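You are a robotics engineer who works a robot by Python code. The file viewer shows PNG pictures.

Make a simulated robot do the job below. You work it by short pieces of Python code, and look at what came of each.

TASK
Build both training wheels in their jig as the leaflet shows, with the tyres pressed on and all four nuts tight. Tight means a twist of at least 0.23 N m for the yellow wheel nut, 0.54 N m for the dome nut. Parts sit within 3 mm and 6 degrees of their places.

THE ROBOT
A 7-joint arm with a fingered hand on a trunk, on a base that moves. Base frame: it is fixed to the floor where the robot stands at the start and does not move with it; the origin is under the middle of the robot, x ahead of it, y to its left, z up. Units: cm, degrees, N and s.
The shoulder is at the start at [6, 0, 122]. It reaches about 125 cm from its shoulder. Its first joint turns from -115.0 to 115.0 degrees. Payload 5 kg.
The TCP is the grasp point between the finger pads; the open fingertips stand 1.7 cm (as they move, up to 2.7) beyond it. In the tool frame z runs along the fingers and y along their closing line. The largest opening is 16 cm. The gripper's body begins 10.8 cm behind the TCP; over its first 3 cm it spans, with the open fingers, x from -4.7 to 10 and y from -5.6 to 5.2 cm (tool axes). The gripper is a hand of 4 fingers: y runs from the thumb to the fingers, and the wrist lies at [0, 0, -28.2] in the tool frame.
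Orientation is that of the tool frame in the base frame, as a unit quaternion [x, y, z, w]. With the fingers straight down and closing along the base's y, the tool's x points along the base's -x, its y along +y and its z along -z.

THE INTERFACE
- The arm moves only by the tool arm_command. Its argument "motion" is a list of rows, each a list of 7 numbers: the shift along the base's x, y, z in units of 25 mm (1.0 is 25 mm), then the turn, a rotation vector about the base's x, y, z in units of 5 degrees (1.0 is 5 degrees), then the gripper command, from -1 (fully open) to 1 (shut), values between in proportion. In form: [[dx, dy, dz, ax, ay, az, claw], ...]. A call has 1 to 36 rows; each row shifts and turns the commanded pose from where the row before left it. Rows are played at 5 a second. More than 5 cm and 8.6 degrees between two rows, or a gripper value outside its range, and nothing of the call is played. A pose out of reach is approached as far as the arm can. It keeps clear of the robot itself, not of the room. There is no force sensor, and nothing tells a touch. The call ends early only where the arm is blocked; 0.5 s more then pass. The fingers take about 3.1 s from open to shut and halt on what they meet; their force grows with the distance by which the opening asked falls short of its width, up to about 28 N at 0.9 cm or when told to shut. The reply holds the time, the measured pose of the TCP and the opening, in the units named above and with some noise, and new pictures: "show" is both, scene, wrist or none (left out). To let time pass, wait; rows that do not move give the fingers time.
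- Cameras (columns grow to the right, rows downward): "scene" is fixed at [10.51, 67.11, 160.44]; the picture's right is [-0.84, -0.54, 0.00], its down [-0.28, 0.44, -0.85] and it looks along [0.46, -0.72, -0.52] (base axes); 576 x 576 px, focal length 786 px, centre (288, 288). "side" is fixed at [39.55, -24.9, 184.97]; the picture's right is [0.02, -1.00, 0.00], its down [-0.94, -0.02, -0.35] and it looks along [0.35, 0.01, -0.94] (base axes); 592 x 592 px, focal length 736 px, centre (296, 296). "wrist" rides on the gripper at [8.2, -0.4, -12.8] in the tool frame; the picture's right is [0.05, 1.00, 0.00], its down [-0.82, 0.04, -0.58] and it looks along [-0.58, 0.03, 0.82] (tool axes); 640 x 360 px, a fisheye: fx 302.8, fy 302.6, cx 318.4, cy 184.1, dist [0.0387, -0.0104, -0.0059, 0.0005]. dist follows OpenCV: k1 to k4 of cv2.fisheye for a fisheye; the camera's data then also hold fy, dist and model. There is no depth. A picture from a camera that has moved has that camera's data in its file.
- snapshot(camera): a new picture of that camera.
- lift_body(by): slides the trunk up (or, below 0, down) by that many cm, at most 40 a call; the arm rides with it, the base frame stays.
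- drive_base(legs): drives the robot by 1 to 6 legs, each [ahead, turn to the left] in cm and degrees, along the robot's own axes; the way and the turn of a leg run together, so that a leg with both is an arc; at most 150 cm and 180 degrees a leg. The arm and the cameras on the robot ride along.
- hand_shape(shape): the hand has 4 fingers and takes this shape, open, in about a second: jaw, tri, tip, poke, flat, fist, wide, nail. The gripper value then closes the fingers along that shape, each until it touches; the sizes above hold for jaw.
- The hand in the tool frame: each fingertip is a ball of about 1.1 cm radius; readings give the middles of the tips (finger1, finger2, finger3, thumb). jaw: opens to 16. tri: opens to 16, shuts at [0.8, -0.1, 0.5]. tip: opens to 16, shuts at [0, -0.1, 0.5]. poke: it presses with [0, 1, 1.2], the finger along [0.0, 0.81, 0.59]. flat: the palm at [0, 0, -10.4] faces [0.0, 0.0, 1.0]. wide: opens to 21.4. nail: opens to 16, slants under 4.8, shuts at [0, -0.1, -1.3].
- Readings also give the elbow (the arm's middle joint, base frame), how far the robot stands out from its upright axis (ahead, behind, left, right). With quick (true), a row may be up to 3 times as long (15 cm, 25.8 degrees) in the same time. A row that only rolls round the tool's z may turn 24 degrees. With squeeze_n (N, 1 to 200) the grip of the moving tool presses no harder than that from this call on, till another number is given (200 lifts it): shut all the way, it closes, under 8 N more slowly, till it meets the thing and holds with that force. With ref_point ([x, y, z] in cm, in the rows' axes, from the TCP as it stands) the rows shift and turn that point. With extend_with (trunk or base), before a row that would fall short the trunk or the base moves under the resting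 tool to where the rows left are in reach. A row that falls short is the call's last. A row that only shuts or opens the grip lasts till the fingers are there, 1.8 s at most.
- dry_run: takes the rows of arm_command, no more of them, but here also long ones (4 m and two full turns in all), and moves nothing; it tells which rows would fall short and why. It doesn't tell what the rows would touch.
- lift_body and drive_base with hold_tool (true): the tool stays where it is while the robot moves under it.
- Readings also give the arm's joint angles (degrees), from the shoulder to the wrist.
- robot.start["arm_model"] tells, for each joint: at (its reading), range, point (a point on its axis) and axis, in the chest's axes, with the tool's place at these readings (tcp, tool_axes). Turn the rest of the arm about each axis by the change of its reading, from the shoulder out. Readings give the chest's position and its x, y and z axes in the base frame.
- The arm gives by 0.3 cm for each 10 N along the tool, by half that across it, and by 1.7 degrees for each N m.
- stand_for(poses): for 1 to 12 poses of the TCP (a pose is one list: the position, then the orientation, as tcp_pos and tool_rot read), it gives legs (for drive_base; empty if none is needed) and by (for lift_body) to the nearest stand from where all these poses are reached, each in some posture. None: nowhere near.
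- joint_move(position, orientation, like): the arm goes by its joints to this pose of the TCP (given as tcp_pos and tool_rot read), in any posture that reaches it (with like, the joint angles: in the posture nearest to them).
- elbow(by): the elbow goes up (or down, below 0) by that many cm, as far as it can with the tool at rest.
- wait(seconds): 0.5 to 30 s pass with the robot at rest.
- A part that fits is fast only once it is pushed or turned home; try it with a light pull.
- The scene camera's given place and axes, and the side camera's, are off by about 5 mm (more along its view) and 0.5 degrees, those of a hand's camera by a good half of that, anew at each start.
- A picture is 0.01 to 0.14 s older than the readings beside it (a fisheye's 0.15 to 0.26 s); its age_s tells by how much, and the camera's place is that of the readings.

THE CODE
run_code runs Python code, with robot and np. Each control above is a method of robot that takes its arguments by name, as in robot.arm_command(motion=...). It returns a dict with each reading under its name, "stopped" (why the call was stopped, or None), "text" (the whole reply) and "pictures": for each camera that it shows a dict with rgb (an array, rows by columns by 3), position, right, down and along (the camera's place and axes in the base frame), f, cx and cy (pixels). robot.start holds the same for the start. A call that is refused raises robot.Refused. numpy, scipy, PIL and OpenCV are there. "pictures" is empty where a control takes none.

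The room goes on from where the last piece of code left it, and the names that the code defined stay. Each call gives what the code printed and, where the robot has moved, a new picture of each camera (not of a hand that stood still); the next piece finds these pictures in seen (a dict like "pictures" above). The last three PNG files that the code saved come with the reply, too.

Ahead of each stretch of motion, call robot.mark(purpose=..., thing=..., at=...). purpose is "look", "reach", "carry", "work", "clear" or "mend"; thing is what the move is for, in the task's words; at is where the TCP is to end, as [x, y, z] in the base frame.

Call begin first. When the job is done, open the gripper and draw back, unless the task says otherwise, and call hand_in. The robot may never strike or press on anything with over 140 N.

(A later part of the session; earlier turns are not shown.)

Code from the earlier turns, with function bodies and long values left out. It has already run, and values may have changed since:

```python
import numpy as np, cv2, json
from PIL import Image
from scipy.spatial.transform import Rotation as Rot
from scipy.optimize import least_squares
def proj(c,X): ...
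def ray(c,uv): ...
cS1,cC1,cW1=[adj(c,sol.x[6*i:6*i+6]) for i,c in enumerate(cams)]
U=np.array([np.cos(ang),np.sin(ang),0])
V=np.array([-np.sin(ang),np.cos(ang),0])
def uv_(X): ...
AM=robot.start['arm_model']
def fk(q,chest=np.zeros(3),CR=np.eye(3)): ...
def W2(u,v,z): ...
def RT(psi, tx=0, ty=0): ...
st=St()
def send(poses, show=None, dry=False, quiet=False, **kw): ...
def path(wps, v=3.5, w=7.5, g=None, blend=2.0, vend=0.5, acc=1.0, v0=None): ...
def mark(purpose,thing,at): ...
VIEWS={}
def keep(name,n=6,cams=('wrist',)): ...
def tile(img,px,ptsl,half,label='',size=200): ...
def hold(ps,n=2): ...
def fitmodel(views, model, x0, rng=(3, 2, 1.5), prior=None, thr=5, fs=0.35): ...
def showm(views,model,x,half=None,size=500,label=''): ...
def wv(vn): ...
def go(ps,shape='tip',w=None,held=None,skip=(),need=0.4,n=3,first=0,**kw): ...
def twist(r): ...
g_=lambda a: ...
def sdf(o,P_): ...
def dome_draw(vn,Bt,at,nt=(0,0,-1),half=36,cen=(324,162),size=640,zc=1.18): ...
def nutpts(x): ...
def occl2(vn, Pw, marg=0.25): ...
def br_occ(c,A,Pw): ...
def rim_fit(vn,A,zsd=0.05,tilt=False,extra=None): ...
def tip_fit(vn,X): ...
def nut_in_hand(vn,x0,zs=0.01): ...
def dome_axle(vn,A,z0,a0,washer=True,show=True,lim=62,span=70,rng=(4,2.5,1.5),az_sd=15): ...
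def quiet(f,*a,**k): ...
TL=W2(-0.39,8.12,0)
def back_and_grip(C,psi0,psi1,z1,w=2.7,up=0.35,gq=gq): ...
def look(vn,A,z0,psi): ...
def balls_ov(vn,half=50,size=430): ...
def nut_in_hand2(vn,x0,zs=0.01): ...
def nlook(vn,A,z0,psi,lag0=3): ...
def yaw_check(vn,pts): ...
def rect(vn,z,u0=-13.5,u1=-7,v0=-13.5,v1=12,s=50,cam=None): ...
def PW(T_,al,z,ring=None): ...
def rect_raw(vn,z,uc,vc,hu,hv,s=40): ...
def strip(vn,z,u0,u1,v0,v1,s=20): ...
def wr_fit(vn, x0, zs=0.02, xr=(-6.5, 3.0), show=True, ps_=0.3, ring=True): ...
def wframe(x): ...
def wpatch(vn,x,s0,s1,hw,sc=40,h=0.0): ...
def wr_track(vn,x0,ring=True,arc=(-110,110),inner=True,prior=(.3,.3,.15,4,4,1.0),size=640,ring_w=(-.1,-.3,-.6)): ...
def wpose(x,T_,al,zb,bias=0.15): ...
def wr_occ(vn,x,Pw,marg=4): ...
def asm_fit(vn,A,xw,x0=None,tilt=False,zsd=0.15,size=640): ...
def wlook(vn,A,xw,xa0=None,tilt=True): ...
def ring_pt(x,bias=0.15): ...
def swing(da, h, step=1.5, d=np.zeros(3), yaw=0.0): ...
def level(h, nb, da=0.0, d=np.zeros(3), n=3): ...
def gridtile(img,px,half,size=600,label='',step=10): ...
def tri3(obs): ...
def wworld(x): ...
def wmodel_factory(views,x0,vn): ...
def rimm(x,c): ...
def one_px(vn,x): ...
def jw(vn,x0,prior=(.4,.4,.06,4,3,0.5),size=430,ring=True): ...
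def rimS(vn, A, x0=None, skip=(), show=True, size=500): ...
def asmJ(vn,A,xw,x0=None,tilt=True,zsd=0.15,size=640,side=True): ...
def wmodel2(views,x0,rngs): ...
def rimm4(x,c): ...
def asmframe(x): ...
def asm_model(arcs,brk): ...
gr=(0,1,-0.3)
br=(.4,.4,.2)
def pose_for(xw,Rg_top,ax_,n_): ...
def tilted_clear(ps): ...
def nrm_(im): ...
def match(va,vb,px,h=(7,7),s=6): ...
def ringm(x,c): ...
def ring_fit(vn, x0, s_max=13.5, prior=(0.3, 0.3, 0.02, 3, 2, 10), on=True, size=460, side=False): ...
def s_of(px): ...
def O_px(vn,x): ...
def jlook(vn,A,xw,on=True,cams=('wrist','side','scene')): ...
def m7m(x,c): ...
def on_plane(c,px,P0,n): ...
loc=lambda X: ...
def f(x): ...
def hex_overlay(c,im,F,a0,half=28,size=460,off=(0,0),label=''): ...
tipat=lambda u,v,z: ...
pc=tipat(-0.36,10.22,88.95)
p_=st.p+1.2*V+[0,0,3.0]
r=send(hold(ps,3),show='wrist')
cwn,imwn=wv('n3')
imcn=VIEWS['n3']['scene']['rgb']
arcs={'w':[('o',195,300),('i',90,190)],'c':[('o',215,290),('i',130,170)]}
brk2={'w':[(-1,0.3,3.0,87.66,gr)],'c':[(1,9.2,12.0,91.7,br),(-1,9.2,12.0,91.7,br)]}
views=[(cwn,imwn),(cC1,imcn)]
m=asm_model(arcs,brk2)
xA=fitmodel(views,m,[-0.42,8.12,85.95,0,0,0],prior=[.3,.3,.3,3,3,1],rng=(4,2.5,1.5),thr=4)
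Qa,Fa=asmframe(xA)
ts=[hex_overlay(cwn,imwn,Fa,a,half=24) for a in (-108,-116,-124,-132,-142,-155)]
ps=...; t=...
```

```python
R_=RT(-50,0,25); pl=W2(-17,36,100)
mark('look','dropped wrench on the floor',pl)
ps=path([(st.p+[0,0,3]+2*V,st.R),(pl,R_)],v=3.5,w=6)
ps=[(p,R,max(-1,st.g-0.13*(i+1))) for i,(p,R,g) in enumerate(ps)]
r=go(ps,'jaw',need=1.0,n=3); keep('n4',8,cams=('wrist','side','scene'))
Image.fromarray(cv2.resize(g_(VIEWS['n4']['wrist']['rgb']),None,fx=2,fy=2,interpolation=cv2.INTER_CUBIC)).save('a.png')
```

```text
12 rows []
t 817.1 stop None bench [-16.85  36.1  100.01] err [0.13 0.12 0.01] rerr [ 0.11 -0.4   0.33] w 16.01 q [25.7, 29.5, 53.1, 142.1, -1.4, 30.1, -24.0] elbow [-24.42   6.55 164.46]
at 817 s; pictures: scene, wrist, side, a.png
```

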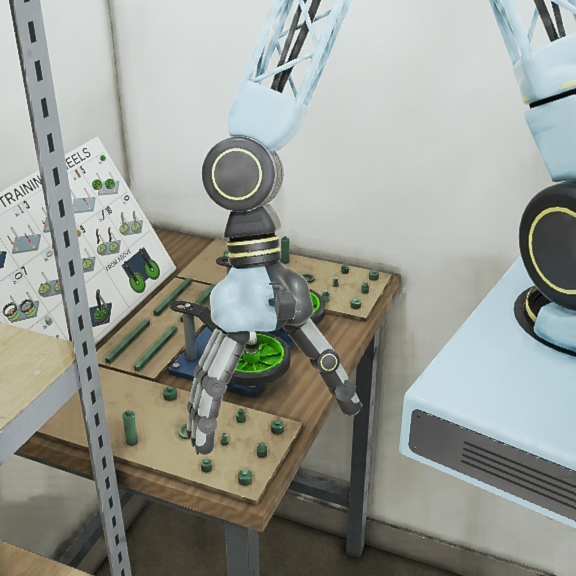

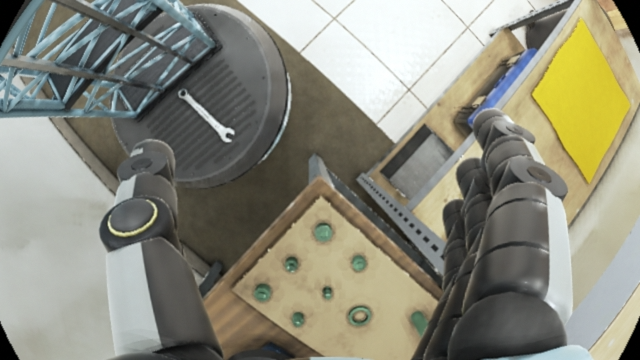

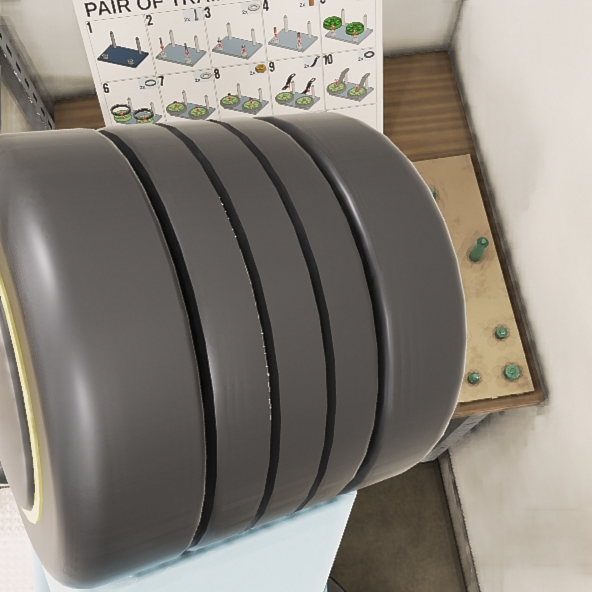

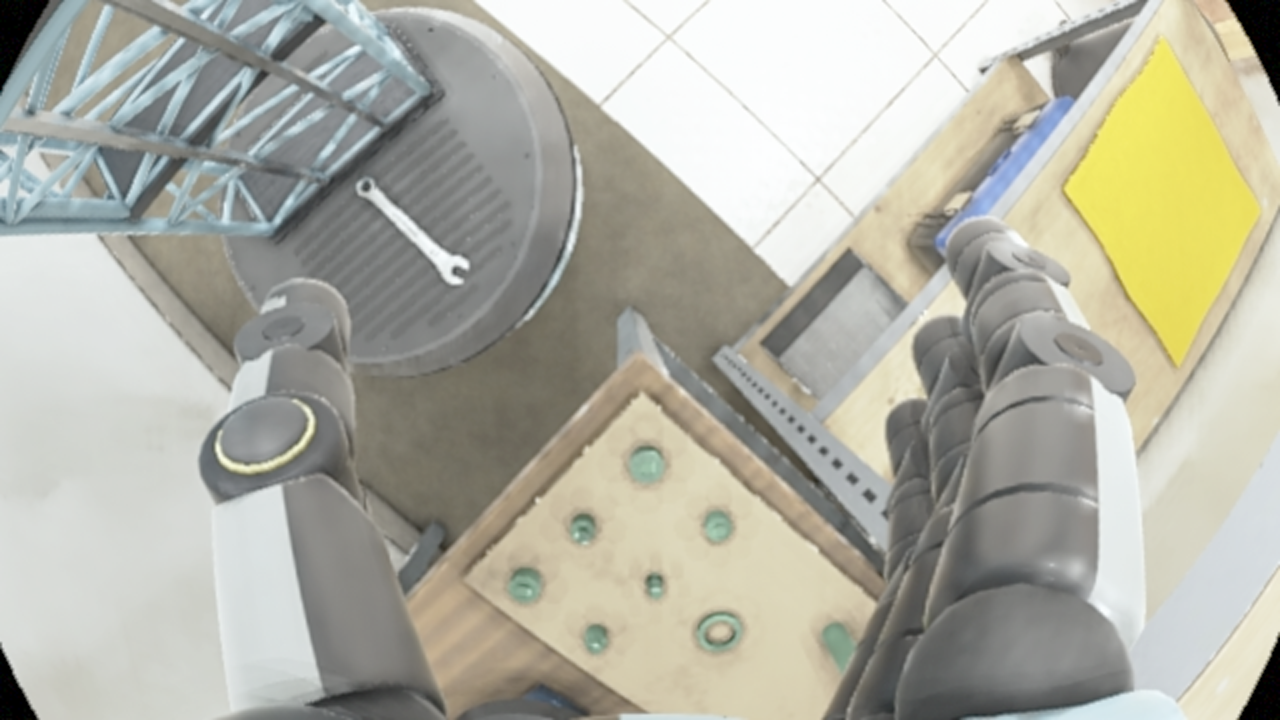

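```python
cw4n,imw4n=wv('n4')
Image.fromarray(np.hstack([gridtile(g_(imw4n),(205,115),45,700,'n4'),gridtile(g_(imw4n),(190,100),110,700,'n4',20)])).save('a.png')
RB=np.array([15.01,-12.83,0]); HD=np.radians(-1.1); RX=np.array([np.cos(HD),np.sin(HD),0]); RY=np.array([-np.sin(HD),np.cos(HD),0])
rb_=lambda X:np.round(np.stack([(X-RB)@RX,(X-RB)@RY,X[...,2]],-1),1)
def atz(c,px,z): d=ray(c,np.array(px,float)); return c['pos']+d*((z-c['pos'][2])/d[2])
for z in (15,20,25,30,35):
    a=atz(cw4n,(183,93.5),z); b=atz(cw4n,(227.5,135),z); print(z,'ring',rb_(a),'head',rb_(b),np.linalg.norm(a-b).round(1),'mast corners',rb_(atz(cw4n,(221,47),z)),rb_(atz(cw4n,(139,120),z)),'deck edge',[rb_(atz(cw4n,p,z)) for p in ((270,100),(235,163),(185,181))])
print(robot.start['arm_model'])
```

```text
15 ring [-5.2 -4.1 15. ] head [16.3 -0.  15. ] 21.9 mast corners [-9.4 16.  15. ] [ -9.3 -23.4  15. ] deck edge [array([15.8, 18.4, 15. ]), array([25.4, -3.8, 15. ]), array([ 19.2, -22.4,  15. ])]
20 ring [-3.4 -2.7 20. ] head [17.1  1.1 20. ] 20.8 mast corners [-7.4 16.3 20. ] [ -7.3 -21.1  20. ] deck edge [array([16.6, 18.6, 20. ]), array([25.7, -2.4, 20. ]), array([ 19.8, -20.2,  20. ])]
25 ring [-1.5 -1.4 25. ] head [17.8  2.3 25. ] 19.7 mast corners [-5.4 16.7 25. ] [ -5.3 -18.8  25. ] deck edge [array([17.4, 18.9, 25. ]), array([26. , -1.1, 25. ]), array([ 20.4, -17.9,  25. ])]
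30 ring [ 0.3 -0.  30. ] head [18.6  3.4 30. ] 18.6 mast corners [-3.4 17.  30. ] [ -3.2 -16.5  30. ] deck edge [array([18.1, 19.1, 30. ]), array([26.2,  0.2, 30. ]), array([ 21. , -15.7,  30. ])]
35 ring [ 2.1  1.3 35. ] head [19.3  4.6 35. ] 17.5 mast corners [-1.3 17.4 35. ] [ -1.2 -14.1  35. ] deck edge [array([18.9, 19.3, 35. ]), array([26.5,  1.6, 35. ]), array([ 21.6, -13.4,  35. ])]
{'at': [72.9, 26.8, 29.25, 111.3, -17.7, 46.28, -123.89], 'range': [[-112.0, 112.0], [-18.0, 155.0], [-147.0, 147.0], [2.0, 147.0], [-164.0, 164.0], [-115.0, 115.0], [-172.0, 172.0]], 'point': [[6.0, 0.01, -9.99], [6.0, 0.02, 0.01], [7.98, -6.44, 13.38], [15.62, -24.09, 42.87], [26.1, -32.71, 35.66], [44.91, -45.34, 14.01], [44.91, -45.34, 7.01]], 'axis': [[0.0, -0.0001, -1.0], [0.9558, 0.294, 0.0], [0.1325, -0.4309, 0.8926], [0.7057, 0.6734, 0.2203], [0.6003, -0.4031, -0.6907], [0.5579, 0.8299, 0.0005], [0.0007, 0.0001, -1.0]], 'slides': [False, False, False, False, False, False, False], 'tcp': [44.92, -45.34, -14.16], 'tool_axes': [[-1.0, 0.0005, -0.0007], [0.0005, 1.0, 0.0001], [0.0007, 0.0001, -1.0]]}
at 817 s; pictures: a.png
```

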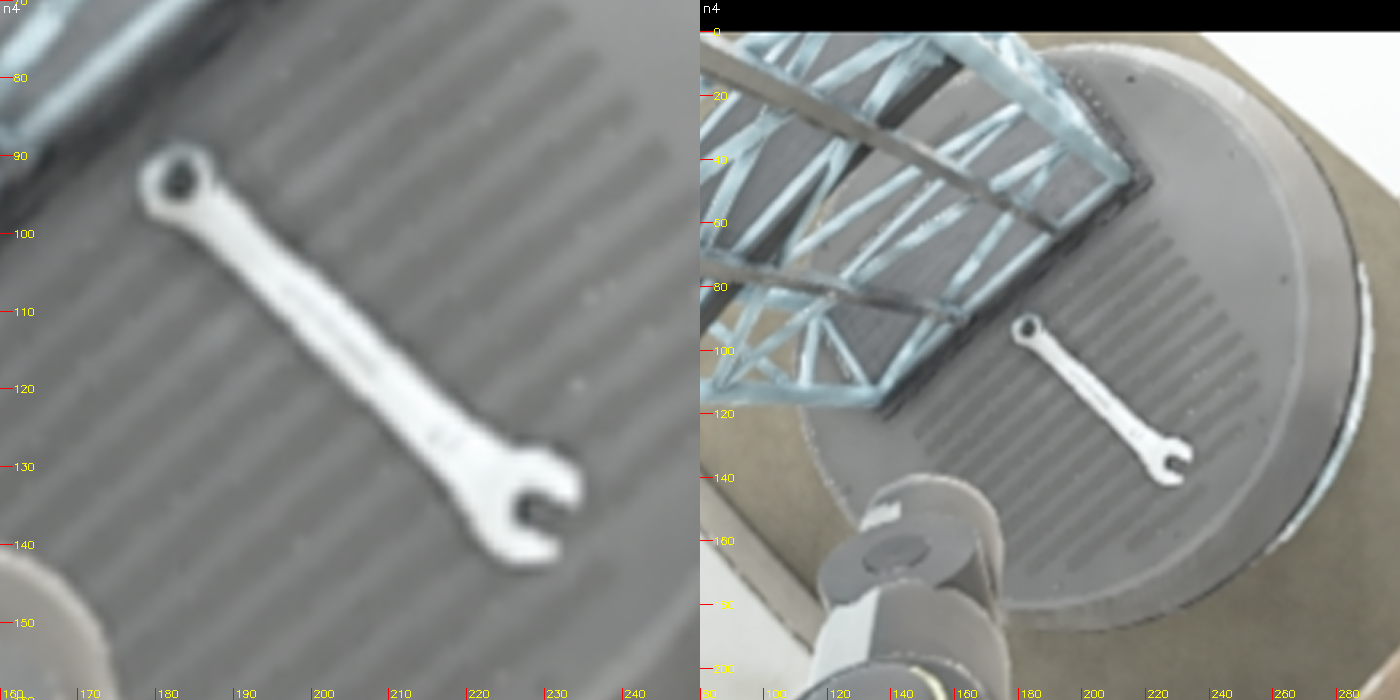

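```python
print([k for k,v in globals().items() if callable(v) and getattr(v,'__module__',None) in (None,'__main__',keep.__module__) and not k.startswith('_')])
ZD=30.2
ringD=atz(cw4n,(183,93.5),ZD+0.7); headD=atz(cw4n,(227.5,135),ZD+0.7); axD=(headD-ringD)/np.linalg.norm(headD-ringD)
def Rdown(ax,tilt=0):
    z=np.array([0,0,-1.]); R=Rot.from_matrix(np.c_[ax,np.cross(z,ax),z]); return R*Rot.from_euler('y',tilt,degrees=True)
def dry_to(p,R):
    row=[float(x) for x in list((p-st.p)/2.5)+list((R*st.R.inv()).as_rotvec(degrees=True)/5)+[st.g]]
    return robot.dry_run(motion=[row])['text'].split('\nfingertips')[0]
for s,dz,tl in ((9.8,0,0),(9.8,3,0),(9.8,10,0),(9.8,0,-20),(9.8,0,-40),(15,0,0),(15,0,-25),(30,5,0)):
    p=ringD+s*axD; p[2]=ZD+dz-0.1; print(s,dz,tl,dry_to(p,Rdown(axD,tl)))
    try: print('   stand_for',robot.stand_for(poses=[[float(v) for v in list(p)+list(Rdown(axD,tl).as_quat())]])['text'][:200])
    except Exception as e: print(e)
```

```text
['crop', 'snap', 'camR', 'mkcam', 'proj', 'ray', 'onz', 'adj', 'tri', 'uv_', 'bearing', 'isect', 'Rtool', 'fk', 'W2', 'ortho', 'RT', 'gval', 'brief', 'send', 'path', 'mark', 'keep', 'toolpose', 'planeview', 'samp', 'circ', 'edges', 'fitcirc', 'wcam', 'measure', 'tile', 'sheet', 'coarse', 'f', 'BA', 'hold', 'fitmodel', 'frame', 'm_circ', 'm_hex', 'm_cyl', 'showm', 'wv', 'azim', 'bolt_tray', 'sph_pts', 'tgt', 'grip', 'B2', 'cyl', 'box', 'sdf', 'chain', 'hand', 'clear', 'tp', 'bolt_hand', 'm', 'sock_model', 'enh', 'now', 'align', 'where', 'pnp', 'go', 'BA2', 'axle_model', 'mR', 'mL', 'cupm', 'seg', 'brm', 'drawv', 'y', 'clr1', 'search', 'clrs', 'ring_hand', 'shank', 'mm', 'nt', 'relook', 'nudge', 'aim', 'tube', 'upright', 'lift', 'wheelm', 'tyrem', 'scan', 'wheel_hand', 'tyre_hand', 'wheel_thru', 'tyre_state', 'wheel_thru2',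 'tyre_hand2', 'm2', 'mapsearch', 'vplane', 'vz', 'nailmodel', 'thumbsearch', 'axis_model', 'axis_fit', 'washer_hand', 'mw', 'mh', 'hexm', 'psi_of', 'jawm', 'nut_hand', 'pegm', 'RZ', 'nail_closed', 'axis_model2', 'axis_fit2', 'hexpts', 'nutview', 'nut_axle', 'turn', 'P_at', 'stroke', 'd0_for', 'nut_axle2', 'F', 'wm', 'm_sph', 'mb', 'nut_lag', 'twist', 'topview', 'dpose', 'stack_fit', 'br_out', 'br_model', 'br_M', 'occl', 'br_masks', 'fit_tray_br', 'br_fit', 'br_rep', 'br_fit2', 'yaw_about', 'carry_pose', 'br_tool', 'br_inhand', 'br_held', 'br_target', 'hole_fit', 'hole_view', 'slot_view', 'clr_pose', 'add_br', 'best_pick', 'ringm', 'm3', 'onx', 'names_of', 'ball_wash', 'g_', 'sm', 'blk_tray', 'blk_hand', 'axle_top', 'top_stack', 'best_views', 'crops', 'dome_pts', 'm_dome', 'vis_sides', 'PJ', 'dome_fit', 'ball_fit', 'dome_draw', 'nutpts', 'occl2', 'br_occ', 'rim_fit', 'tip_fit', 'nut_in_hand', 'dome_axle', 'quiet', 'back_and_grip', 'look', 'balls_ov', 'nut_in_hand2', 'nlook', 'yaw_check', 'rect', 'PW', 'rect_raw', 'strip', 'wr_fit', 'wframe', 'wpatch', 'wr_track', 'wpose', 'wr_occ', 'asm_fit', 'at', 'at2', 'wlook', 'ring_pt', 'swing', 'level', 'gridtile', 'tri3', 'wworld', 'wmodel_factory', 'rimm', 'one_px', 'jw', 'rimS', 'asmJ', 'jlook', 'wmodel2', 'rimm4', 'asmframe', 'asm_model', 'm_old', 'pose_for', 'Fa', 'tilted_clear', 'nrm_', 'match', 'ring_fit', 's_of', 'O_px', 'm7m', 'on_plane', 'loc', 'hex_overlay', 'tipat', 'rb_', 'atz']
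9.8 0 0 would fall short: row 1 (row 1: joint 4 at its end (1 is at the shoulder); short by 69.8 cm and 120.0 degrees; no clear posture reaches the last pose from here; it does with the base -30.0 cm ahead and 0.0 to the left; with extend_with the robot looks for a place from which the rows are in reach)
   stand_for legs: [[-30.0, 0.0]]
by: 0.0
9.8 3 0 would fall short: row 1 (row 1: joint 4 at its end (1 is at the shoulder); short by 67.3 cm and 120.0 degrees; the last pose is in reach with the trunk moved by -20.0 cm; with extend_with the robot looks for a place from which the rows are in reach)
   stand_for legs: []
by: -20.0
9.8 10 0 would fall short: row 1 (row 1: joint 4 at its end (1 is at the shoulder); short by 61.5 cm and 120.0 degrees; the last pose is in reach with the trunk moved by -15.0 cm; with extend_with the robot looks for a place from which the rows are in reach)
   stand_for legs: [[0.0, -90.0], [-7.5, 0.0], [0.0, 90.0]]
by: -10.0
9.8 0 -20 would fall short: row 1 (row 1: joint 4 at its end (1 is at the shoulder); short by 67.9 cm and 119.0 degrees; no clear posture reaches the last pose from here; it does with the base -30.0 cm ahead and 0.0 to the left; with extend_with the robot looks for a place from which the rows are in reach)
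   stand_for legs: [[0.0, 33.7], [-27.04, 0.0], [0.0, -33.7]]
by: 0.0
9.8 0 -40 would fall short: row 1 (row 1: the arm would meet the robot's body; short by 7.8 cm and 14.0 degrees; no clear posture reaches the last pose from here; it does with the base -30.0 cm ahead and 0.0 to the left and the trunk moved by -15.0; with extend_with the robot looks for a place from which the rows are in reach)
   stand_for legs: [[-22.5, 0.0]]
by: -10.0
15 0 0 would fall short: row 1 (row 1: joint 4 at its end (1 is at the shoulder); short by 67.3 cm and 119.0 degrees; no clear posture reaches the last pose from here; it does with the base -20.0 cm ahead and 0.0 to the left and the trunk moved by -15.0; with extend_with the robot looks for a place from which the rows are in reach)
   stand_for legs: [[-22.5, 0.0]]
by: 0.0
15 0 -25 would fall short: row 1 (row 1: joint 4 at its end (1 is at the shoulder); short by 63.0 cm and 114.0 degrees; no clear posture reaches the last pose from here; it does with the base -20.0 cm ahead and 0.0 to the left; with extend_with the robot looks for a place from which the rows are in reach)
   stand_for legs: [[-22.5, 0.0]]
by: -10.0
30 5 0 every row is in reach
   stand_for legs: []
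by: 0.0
at 817 s; pictures: scene, wrist, side
```

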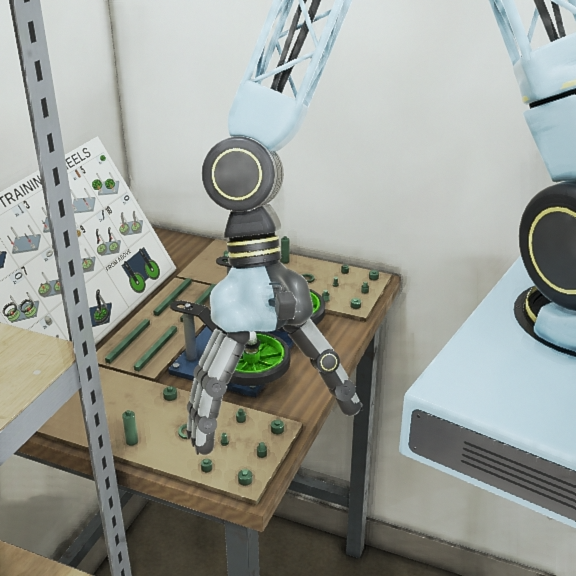

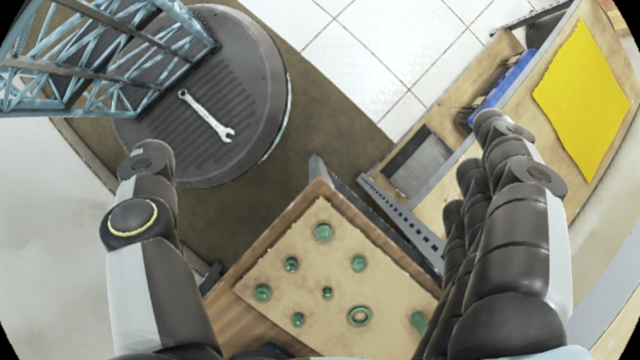

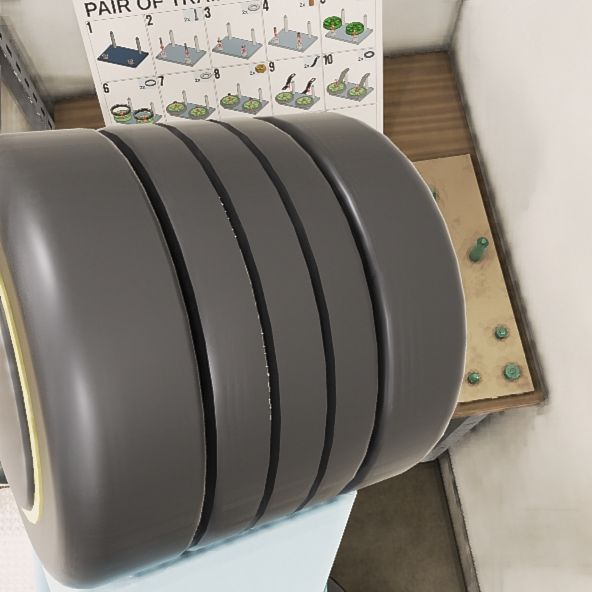

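```python
import time
for s in (9.8,18):
  for dz in (2.5,2.0,1.6,1.2,0.8,0.4):
    p=ringD+s*axD; p[2]=ZD+dz; t0=time.time(); t=dry_to(p,Rdown(axD,0)); print(s,'z %.1f'%p[2],t[t.find('degrees;')+9:][:130],'%.1fs'%(time.time()-t0))
```

```text
9.8 z 32.7 the last pose is in reach with the trunk moved by -20.0 cm; with extend_with the robot looks for a place from which the rows are i 0.4s
9.8 z 32.2 the last pose is in reach with the trunk moved by -20.0 cm; with extend_with the robot looks for a place from which the rows are i 0.7s
9.8 z 31.8 no clear posture reaches the last pose from here; it does with the base -30.0 cm ahead and 0.0 to the left; with extend_with the r 0.6s
9.8 z 31.4 no clear posture reaches the last pose from here; it does with the base -30.0 cm ahead and 0.0 to the left; with extend_with the r 0.6s
9.8 z 31.0 no clear posture reaches the last pose from here; it does with the base -30.0 cm ahead and 0.0 to the left; with extend_with the r 0.7s
9.8 z 30.6 no clear posture reaches the last pose from here; it does with the base -30.0 cm ahead and 0.0 to the left; with extend_with the r 0.7s
18 z 32.7 the last pose is in reach with the trunk moved by -10.0 cm; with extend_with the robot looks for a place from which the rows are i 1.1s
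18 z 32.2 the last pose is in reach with the trunk moved by -10.0 cm; with extend_with the robot looks for a place from which the rows are i 1.7s
18 z 31.8 no clear posture reaches the last pose from here; it does with the base -20.0 cm ahead and 0.0 to the left; with extend_with the r 1.5s
18 z 31.4 no clear posture reaches the last pose from here; it does with the base -20.0 cm ahead and 0.0 to the left; with extend_with the r 1.3s
18 z 31.0 no clear posture reaches the last pose from here; it does with the base -20.0 cm ahead and 0.0 to the left; with extend_with the r 1.5s
18 z 30.6 no clear posture reaches the last pose from here; it does with the base -20.0 cm ahead and 0.0 to the left; with extend_with the r 1.8s
at 817 s; pictures: scene, wrist, side
```

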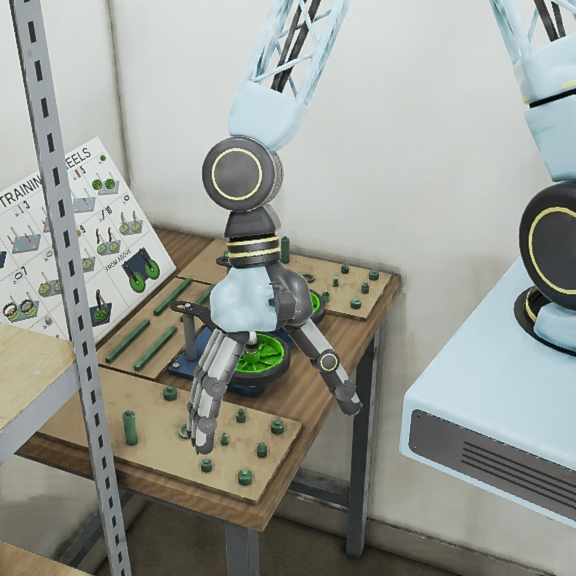

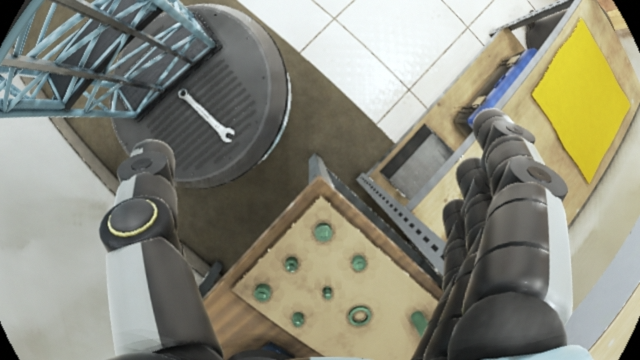

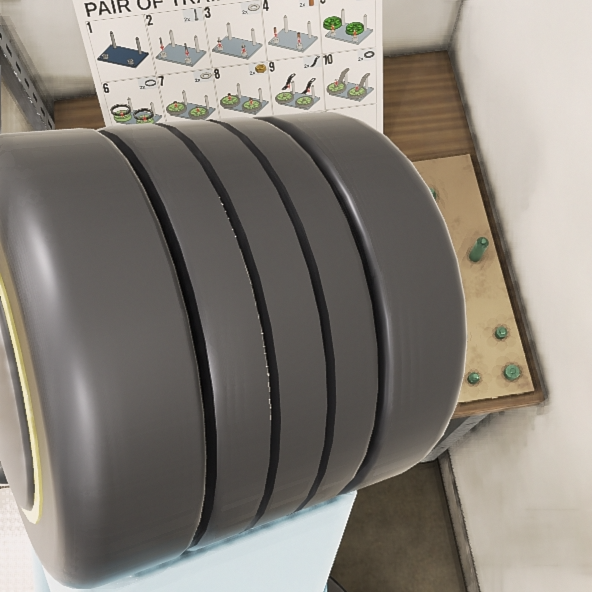

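```python
im=cv2.resize(g_(imw4n),None,fx=2,fy=2,interpolation=cv2.INTER_CUBIC)
for u in range(-100,21,20):
    for v in range(-20,141,20):
        q=proj(cw4n,W2(u,v,0))*2
        if 0<q[0]<1280 and 0<q[1]<720: cv2.circle(im,(int(q[0]),int(q[1])),3,(255,0,0),-1); cv2.putText(im,'%d,%d'%(u,v),(int(q[0])+3,int(q[1])),0,0.4,(0,0,255),1)
Image.fromarray(im).save('a.png')
CH=np.array([14.8,-13.0,122]); CRm=np.c_[RX,RY,[0,0,1.]]
lo=np.array([r[0] for r in AM['range']]); hi=np.array([r[1] for r in AM['range']])
def ik(p,R,q0,chest,CR,fix=None):
    def f(q):
        P_,A,pts=fk(q,chest,CR); r=[P_-p,(Rot.from_matrix(A)*R.inv()).as_rotvec(degrees=True)*0.5,(q-q0)*1e-3]
        if fix is not None: r.append([(q[fix[0]]-fix[1])*0.3])
        return np.concatenate(r)
    s=least_squares(f,np.clip(q0,lo+.1,hi-.1),bounds=(lo,hi)); return s.x,np.abs(s.fun[:6]).max()
p=ringD+11.7*axD; p[2]=30.1; Rp=Rdown(axD)
for dz in (-15,-20,-25,-30,-35):
  for j3 in (0,):
    q,e=ik(p,Rp,np.array([0,110,0,120,0,-60,100.]),CH+[0,0,dz],CRm,(2,j3)); P_,A,pts=fk(q,CH+[0,0,dz],CRm)
    print(dz,np.round(q),'%.2f'%e,'elbow',rb_(pts[3]),'wrist',rb_(pts[5]))
print(st.last['joint angles'],rb_(np.array(st.last['elbow'])),rb_(st.p))
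```

```text
-15 [-22. 112.   0. 129.  -0. -61. 101.] 0.00 elbow [47.4 16.7 84.6] wrist [12.1  2.4 58.3]
-20 [-22. 108.   0. 136.  -0. -64. 101.] 0.00 elbow [48.6 17.2 82.6] wrist [12.1  2.4 58.3]
-25 [-22. 104.   0. 142.  -0. -67. 101.] 0.00 elbow [49.7 17.6 80.6] wrist [12.1  2.4 58.3]
-30 [-22. 101.   0. 147.  -0. -67. 101.] 1.24 elbow [50.5 17.9 78.6] wrist [12.6  2.6 57. ]
-35 [-22.  96.   0. 147.   0. -59. 101.] 5.39 elbow [51.5 18.3 77.9] wrist [15.4  3.7 52.8]
[25.7, 29.5, 53.1, 142.1, -1.4, 30.1, -24.0] [ 31.4  -8.5 164.5] [ 33.2  21.8 100. ]
at 817 s; pictures: a.png
```

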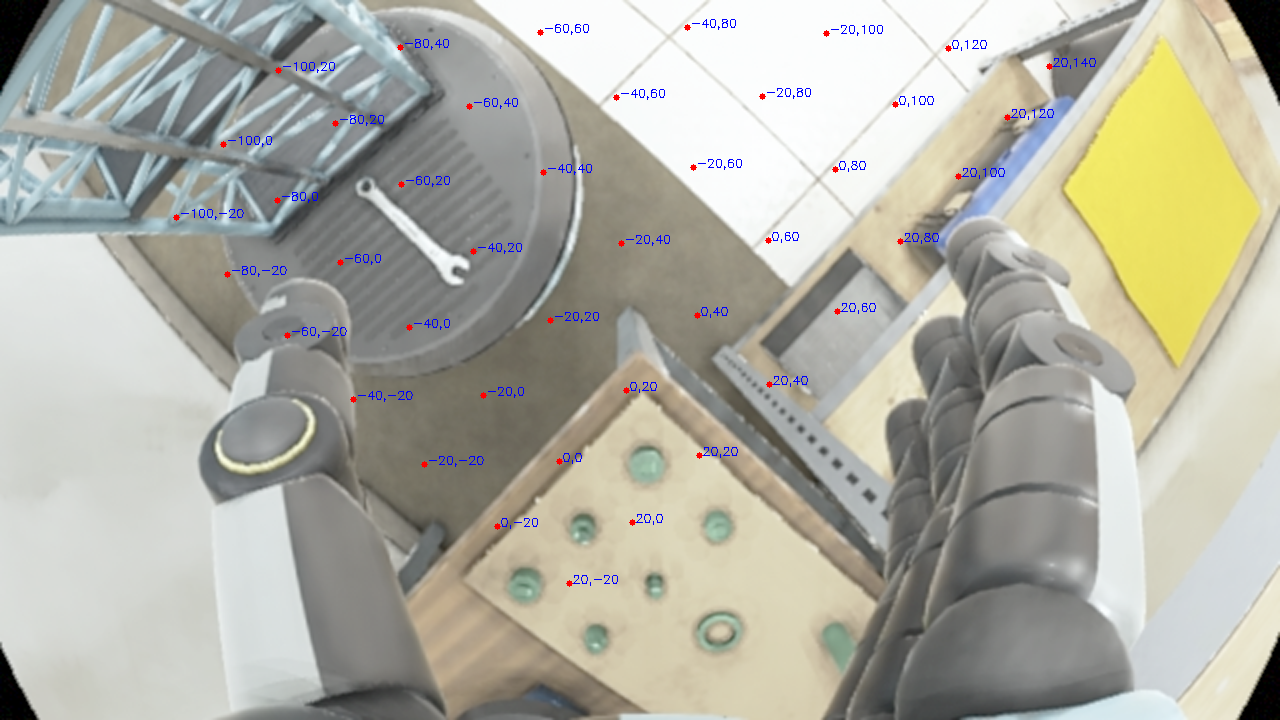

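```python
WD_loc=dict(ring=rb_(ringD),head=rb_(headD))
RB0=RB.copy(); HD0=HD
def setrobot(r):
    global RB,HD,RX,RY
    x,y,h=r['robot x, y, heading']; RB=np.array([x,y,0.]); HD=np.radians(h); RX=np.array([np.cos(HD),np.sin(HD),0]); RY=np.array([-np.sin(HD),np.cos(HD),0])
RW=lambda l:RB+l[0]*RX+l[1]*RY+np.array([0,0,l[2]])
def sync(r): st.p=np.array(r['tcp_pos'],float); st.R=Rot.from_quat(r['tool_rot']); st.last=r; setrobot(r)
h2=HD+np.radians(62); tgt_=RB+12*np.array([np.cos(h2),np.sin(h2),0])+2.4*np.array([-np.sin(h2),np.cos(h2),0])+[0,0,30.1]
mark('mend','dropped wrench on the deck of the base',tgt_)
r=robot.drive_base(legs=[[0,62]]); print(r['text']); sync(r)
r=robot.lift_body(by=-22); print(r['text']); sync(r)
keep('n5',6,cams=('wrist','side','scene'))
```

```text
t: 820.3
tcp_pos: [12.44, 27.07, 100.01]
tool_rot: [-0.181, 0.959, -0.041, -0.214]
width: 16.0
shape: jaw
fingertips: [[3.03, 9.04, 0.61], [-0.03, 8.98, 0.61], [-3.03, 9.07, 0.71], [-0.05, -9.24, 0.49]]
joint angles: [25.6, 29.7, 53.0, 141.8, -1.3, 30.7, -23.9]
elbow: [38.11, 10.64, 164.18]
trunk travel left (down, up): [-57.5, 41.5]
robot x, y, heading: [14.89, -12.96, 60.4]
stands out: [49.1, 31.0, 35.0, 35.0]
chest position: [14.87, -12.91, 122.07]
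chest axes: [[0.4928, 0.8701, -0.0005], [-0.8701, 0.4928, -0.0001], [0.0001, 0.0005, 1.0]]
t: 823.4
tcp_pos: [12.36, 27.13, 78.12]
tool_rot: [-0.18, 0.959, -0.041, -0.214]
width: 16.0
shape: jaw
fingertips: [[3.03, 9.04, 0.61], [-0.03, 8.98, 0.61], [-3.03, 9.07, 0.71], [-0.05, -9.24, 0.49]]
joint angles: [25.5, 29.9, 52.8, 141.8, -1.5, 30.4, -23.9]
elbow: [37.99, 10.61, 142.26]
trunk travel left (down, up): [-35.5, 63.5]
robot x, y, heading: [14.89, -12.96, 60.4]
stands out: [49.0, 31.0, 35.0, 35.0]
chest position: [14.86, -12.82, 100.23]
chest axes: [[0.4928, 0.8701, -0.0001], [-0.8701, 0.4928, 0.0], [0.0, 0.0001, 1.0]]
at 823 s; pictures: scene, wrist, side
```

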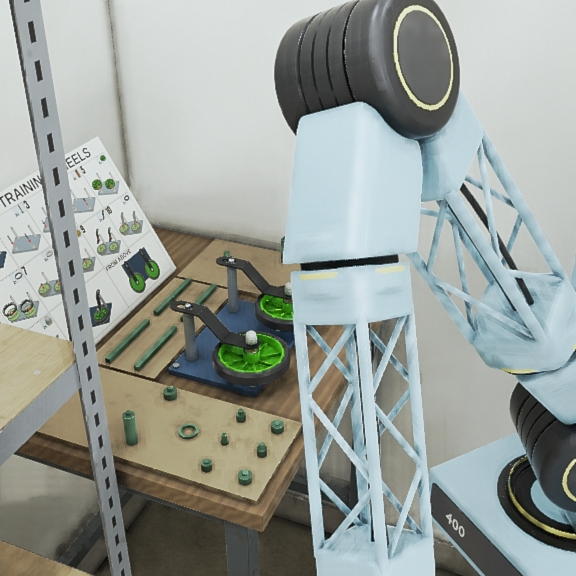

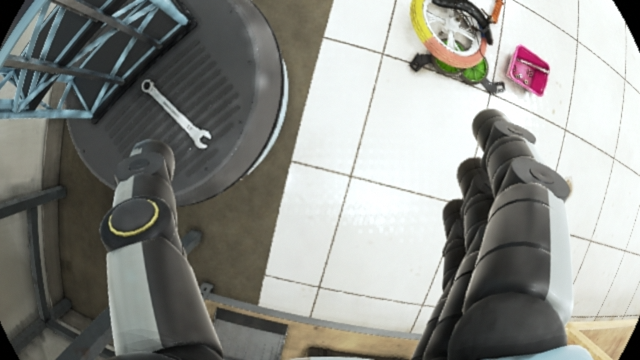

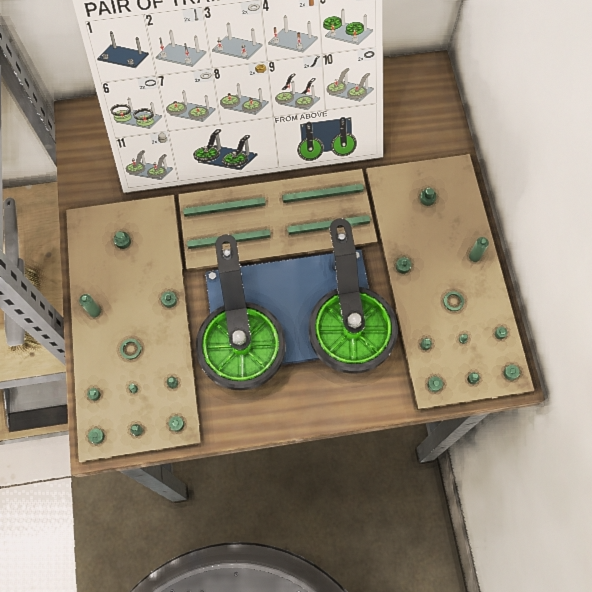

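```python
cw5n,imw5n=wv('n5')
Qb=Rot.from_euler('z',HD-HD0); c4r=dict(cw4n,pos=RB+Qb.apply(cw4n['pos']-RB0),R=Qb.as_matrix()@cw4n['R'])
Image.fromarray(np.hstack([gridtile(g_(imw4n),(205,115),45,700,'n4'),gridtile(g_(imw5n),(175,115),45,700,'n5')])).save('a.png')
for z in (29,30,31,32):
    a=atz(cw5n,(147.3,86.5),z); b=atz(cw5n,(201.5,138.5),z); print(z,rb_(a),rb_(b),np.linalg.norm(a-b).round(2),'| n4',rb_(atz(c4r,(183,93.5),z)),rb_(atz(c4r,(227.5,135),z)))
ringD=atz(cw5n,(147.3,86.5),30.9); headD=atz(cw5n,(201.5,138.5),30.9); axD=(headD-ringD)/np.linalg.norm(headD-ringD)
Rp=Rdown(axD); pg=ringD+11.7*axD; print(rb_(pg),(Rp*st.R.inv()).as_rotvec(degrees=True))
def Rmix(f): return Rot.from_rotvec((Rp*st.R.inv()).as_rotvec()*f)*st.R
for mid in ((38,12,55),(35,12,50),(40,10,50)):
    wps=[(RW(mid),Rmix(0.6)),(RW((22,4,39)),Rp),(pg*[1,1,0]+[0,0,36],Rp)]
    ps=path(wps,v=4,w=7.5,blend=5); print(mid,len(ps),send(ps,dry=True)[:400])
```

```text
29 [-0.  -0.3 29. ] [18.2  3.2 29. ] 18.53 | n4 [-0.1 -0.3 29. ] [18.4  3.2 29. ]
30 [ 0.5  0.1 30. ] [18.4  3.5 30. ] 18.25 | n4 [ 0.3 -0.  30. ] [18.6  3.4 30. ]
31 [ 0.9  0.4 31. ] [18.6  3.8 31. ] 17.96 | n4 [ 0.6  0.2 31. ] [18.7  3.7 31. ]
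32 [ 1.4  0.8 32. ] [18.8  4.1 32. ] 17.67 | n4 [ 1.   0.5 32. ] [18.9  3.9 32. ]
[12.4  2.6 30.9] [ -21.66  -22.76 -127.57]
(38, 12, 55) 24 would fall short: row 15, 16, 17, 19, 20, 21, 22, 23 (row 15: joint 4 at its end (1 is at the shoulder); short by 3.6 cm and 8.0 degrees; another posture of the arm reaches the last pose; with extend_with the robot looks for a place from which the rows are in reach)
fingertips at the last pose, as now bent (base frame): [[28.2, -1.1, 35.2], [27.3, -3.9, 35.2], [26.4, -6.8, 35.1], [10.0, 1.9, 35.4]
(35, 12, 50) 24 every row is in reach
fingertips at the last pose, as now bent (base frame): [[28.3, -1.0, 35.2], [27.3, -3.9, 35.2], [26.4, -6.7, 35.1], [10.1, 2.0, 35.3]]
(40, 10, 50) 24 every row is in reach
fingertips at the last pose, as now bent (base frame): [[28.3, -1.1, 35.2], [27.3, -3.9, 35.2], [26.4, -6.8, 35.1], [10.1, 1.9, 35.3]]
at 823 s; pictures: scene, wrist, side, a.png
```

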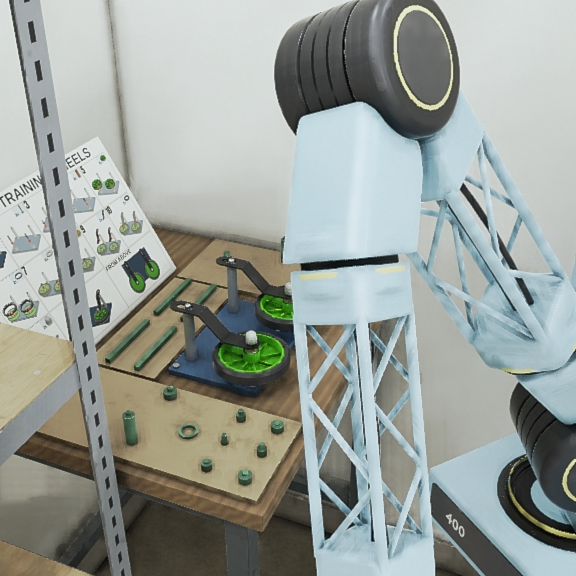

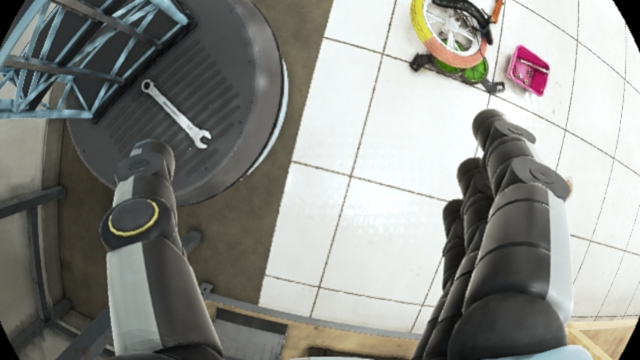

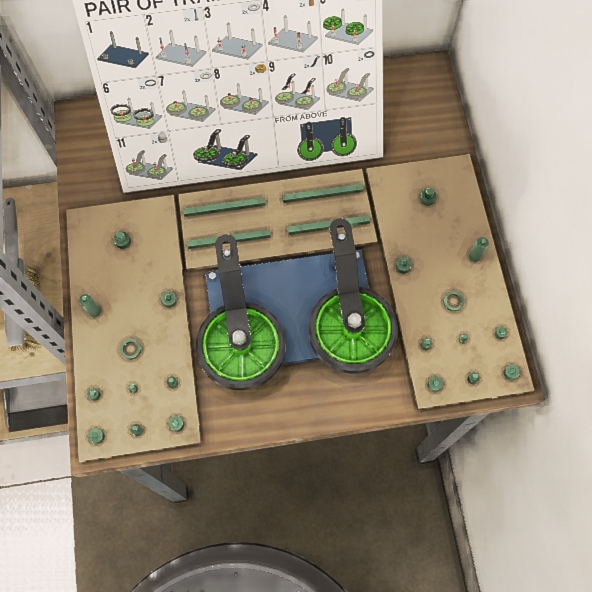

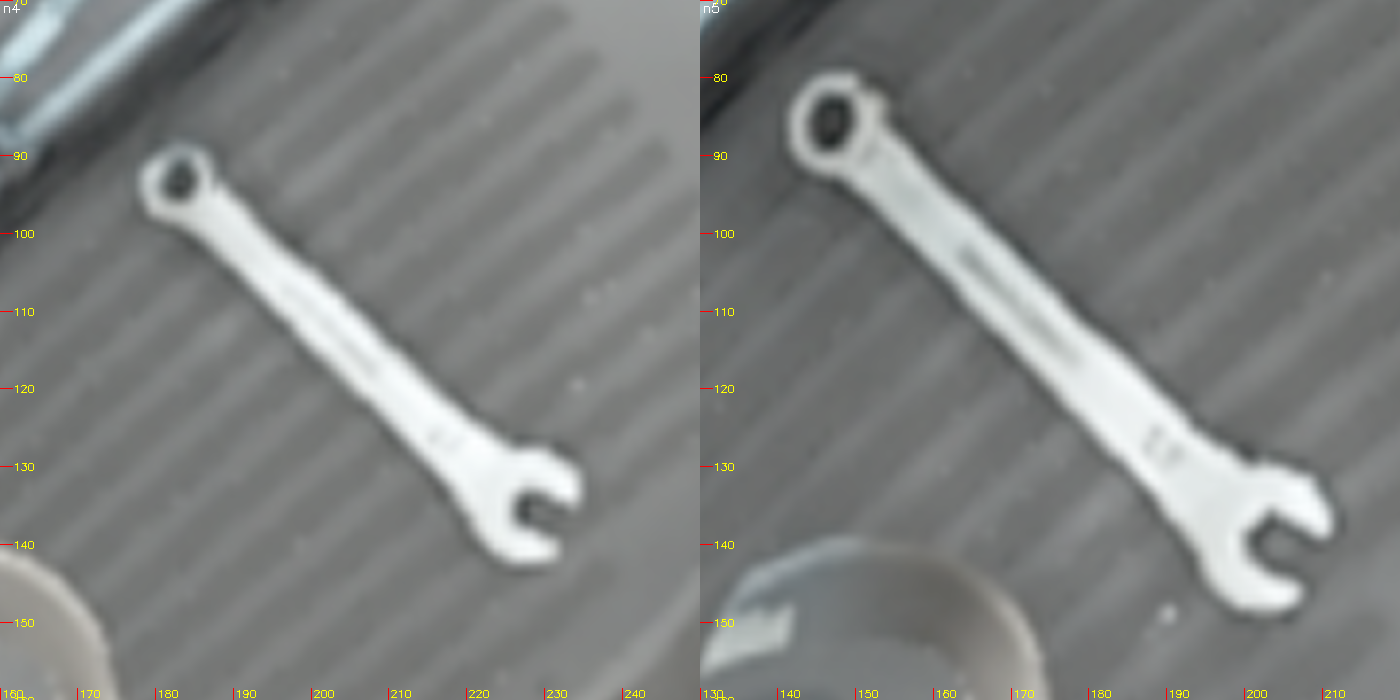

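```python
CH=np.array(st.last['chest position']); CRm=np.array(st.last['chest axes']).T; q0=np.array(st.last['joint angles'])
pm=RW((26,5.2,41))
q1,e=ik(pm,Rp,np.array([-20,85,0,130,0,-35,100.]),CH,CRm,(2,0)); print(np.round(q1,1),e)
for f in np.linspace(0,1,9):
    P_,A,pts=fk(q0+(q1-q0)*f,CH,CRm); print('%.2f'%f,'elbow',rb_(pts[3]),np.round(uv_(pts[3])),'wrist',rb_(pts[5]),'tcp',rb_(P_),np.round(uv_(P_)),'tool z',np.round(A[:,2],2))
```

```text
[-14.3  79.6  -0.  145.1  -0.  -44.7  93.6] 4.5020498845291436e-05
0.00 elbow [ 32.1  -8.4 142.2] [-27.  40. 142.] wrist [ 43.   14.5 103.5] tcp [33.7 22.1 78. ] [-50.  61.  78.] tool z [-0.4  -0.16 -0.9 ]
0.12 elbow [ 37.   -8.1 138.8] [-24.  44. 139.] wrist [42.9 14.1 98.6] tcp [34.4 23.4 73.4] [-50.  62.  73.] tool z [-0.44 -0.1  -0.89]
0.25 elbow [ 41.6  -6.9 134.9] [-22.  49. 135.] wrist [42.1 13.8 93.5] tcp [34.5 23.9 68.3] [-50.  63.  68.] tool z [-0.45 -0.06 -0.89]
0.38 elbow [ 45.7  -4.8 130.6] [-21.  53. 131.] wrist [40.6 13.4 88.3] tcp [33.9 23.5 62.9] [-51.  62.  63.] tool z [-0.43 -0.03 -0.9 ]
0.50 elbow [ 49.1  -2.1 125.9] [-21.  57. 126.] wrist [38.3 12.7 83.4] tcp [32.6 22.  57.4] [-50.  60.  57.] tool z [-0.39 -0.01 -0.92]
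0.62 elbow [ 51.7   1.1 120.9] [-22.  61. 121.] wrist [35.5 11.7 78.8] tcp [30.9 19.4 52.1] [-49.  57.  52.] tool z [-0.32 -0.01 -0.95]
0.75 elbow [ 53.5   4.8 115.7] [-24.  65. 116.] wrist [32.4 10.1 74.9] tcp [29.  15.6 47.5] [-48.  53.  47.] tool z [-0.23 -0.01 -0.97]
0.88 elbow [ 54.4   8.6 110.4] [-26.  68. 110.] wrist [29.1  7.9 71.6] tcp [27.2 10.8 43.7] [-45.  49.  44.] tool z [-0.12 -0.01 -0.99]
1.00 elbow [ 54.4  12.5 105. ] [-29.  71. 105.] wrist [26.   5.2 69.2] tcp [26.   5.2 41. ] [-41.  44.  41.] tool z [ 0. -0. -1.]
at 823 s; pictures: none, as the robot has not moved
```

```python
pm=RW((25,5.0,38)); Rm=Rp*Rot.from_euler('x',-6,degrees=True)
q1,e=ik(pm,Rm,q1,CH,CRm,(2,0)); print(np.round(q1,1),e)
r=robot.joint_move(position=[float(v) for v in pm],orientation=[float(v) for v in Rm.as_quat()],like=[float(v) for v in q1]); print(r['text']); st.last=r; st.p=pm.copy(); st.R=Rm
r=robot.hand_shape(shape='nail'); st.g=-1.0; st.last=r; print(r['fingertips'],r['width'])
r=robot.wait(seconds=0.5); st.last=r
keep('n6',8); Image.fromarray(cv2.resize(g_(VIEWS['n6']['wrist']['rgb']),None,fx=2,fy=2,interpolation=cv2.INTER_CUBIC)).save('a.png')
print(rb_(np.array(r['elbow'])),uv_(np.array(r['elbow'])),rb_(np.array(r['tcp_pos'])))
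```

```text
[-22.9  84.    0.  142.    8.3 -45.1  96.4] 5.034751264358141e-05
t: 828.7
tcp_pos: [22.9, 11.14, 37.99]
tool_rot: [0.813, 0.58, 0.03, 0.043]
width: 16.0
shape: jaw
fingertips: [[3.03, 9.04, 0.61], [-0.03, 8.98, 0.61], [-3.03, 9.07, 0.71], [-0.05, -9.24, 0.49]]
joint angles: [-24.4, 82.5, -0.8, 143.3, 7.0, -44.5, 98.7]
elbow: [22.49, 42.32, 101.07]
trunk travel left (down, up): [-35.5, 63.5]
robot x, y, heading: [14.89, -12.96, 60.4]
stands out: [61.3, 31.0, 35.0, 35.0]
chest position: [14.8, -13.02, 98.99]
chest axes: [[0.4928, 0.8701, -0.0001], [-0.8701, 0.4928, -0.0003], [-0.0002, 0.0003, 1.0]]
[[3.03, 12.12, -1.2], [-0.03, 8.98, 0.61], [-2.96, 12.41, -1.4], [-0.02, -9.3, 0.47]] 16.02
[ 51.8  20.7 101.1] [-36.99  73.93 101.07] [24.9  5.  38. ]
at 830 s; pictures: scene, wrist, side, a.png
```

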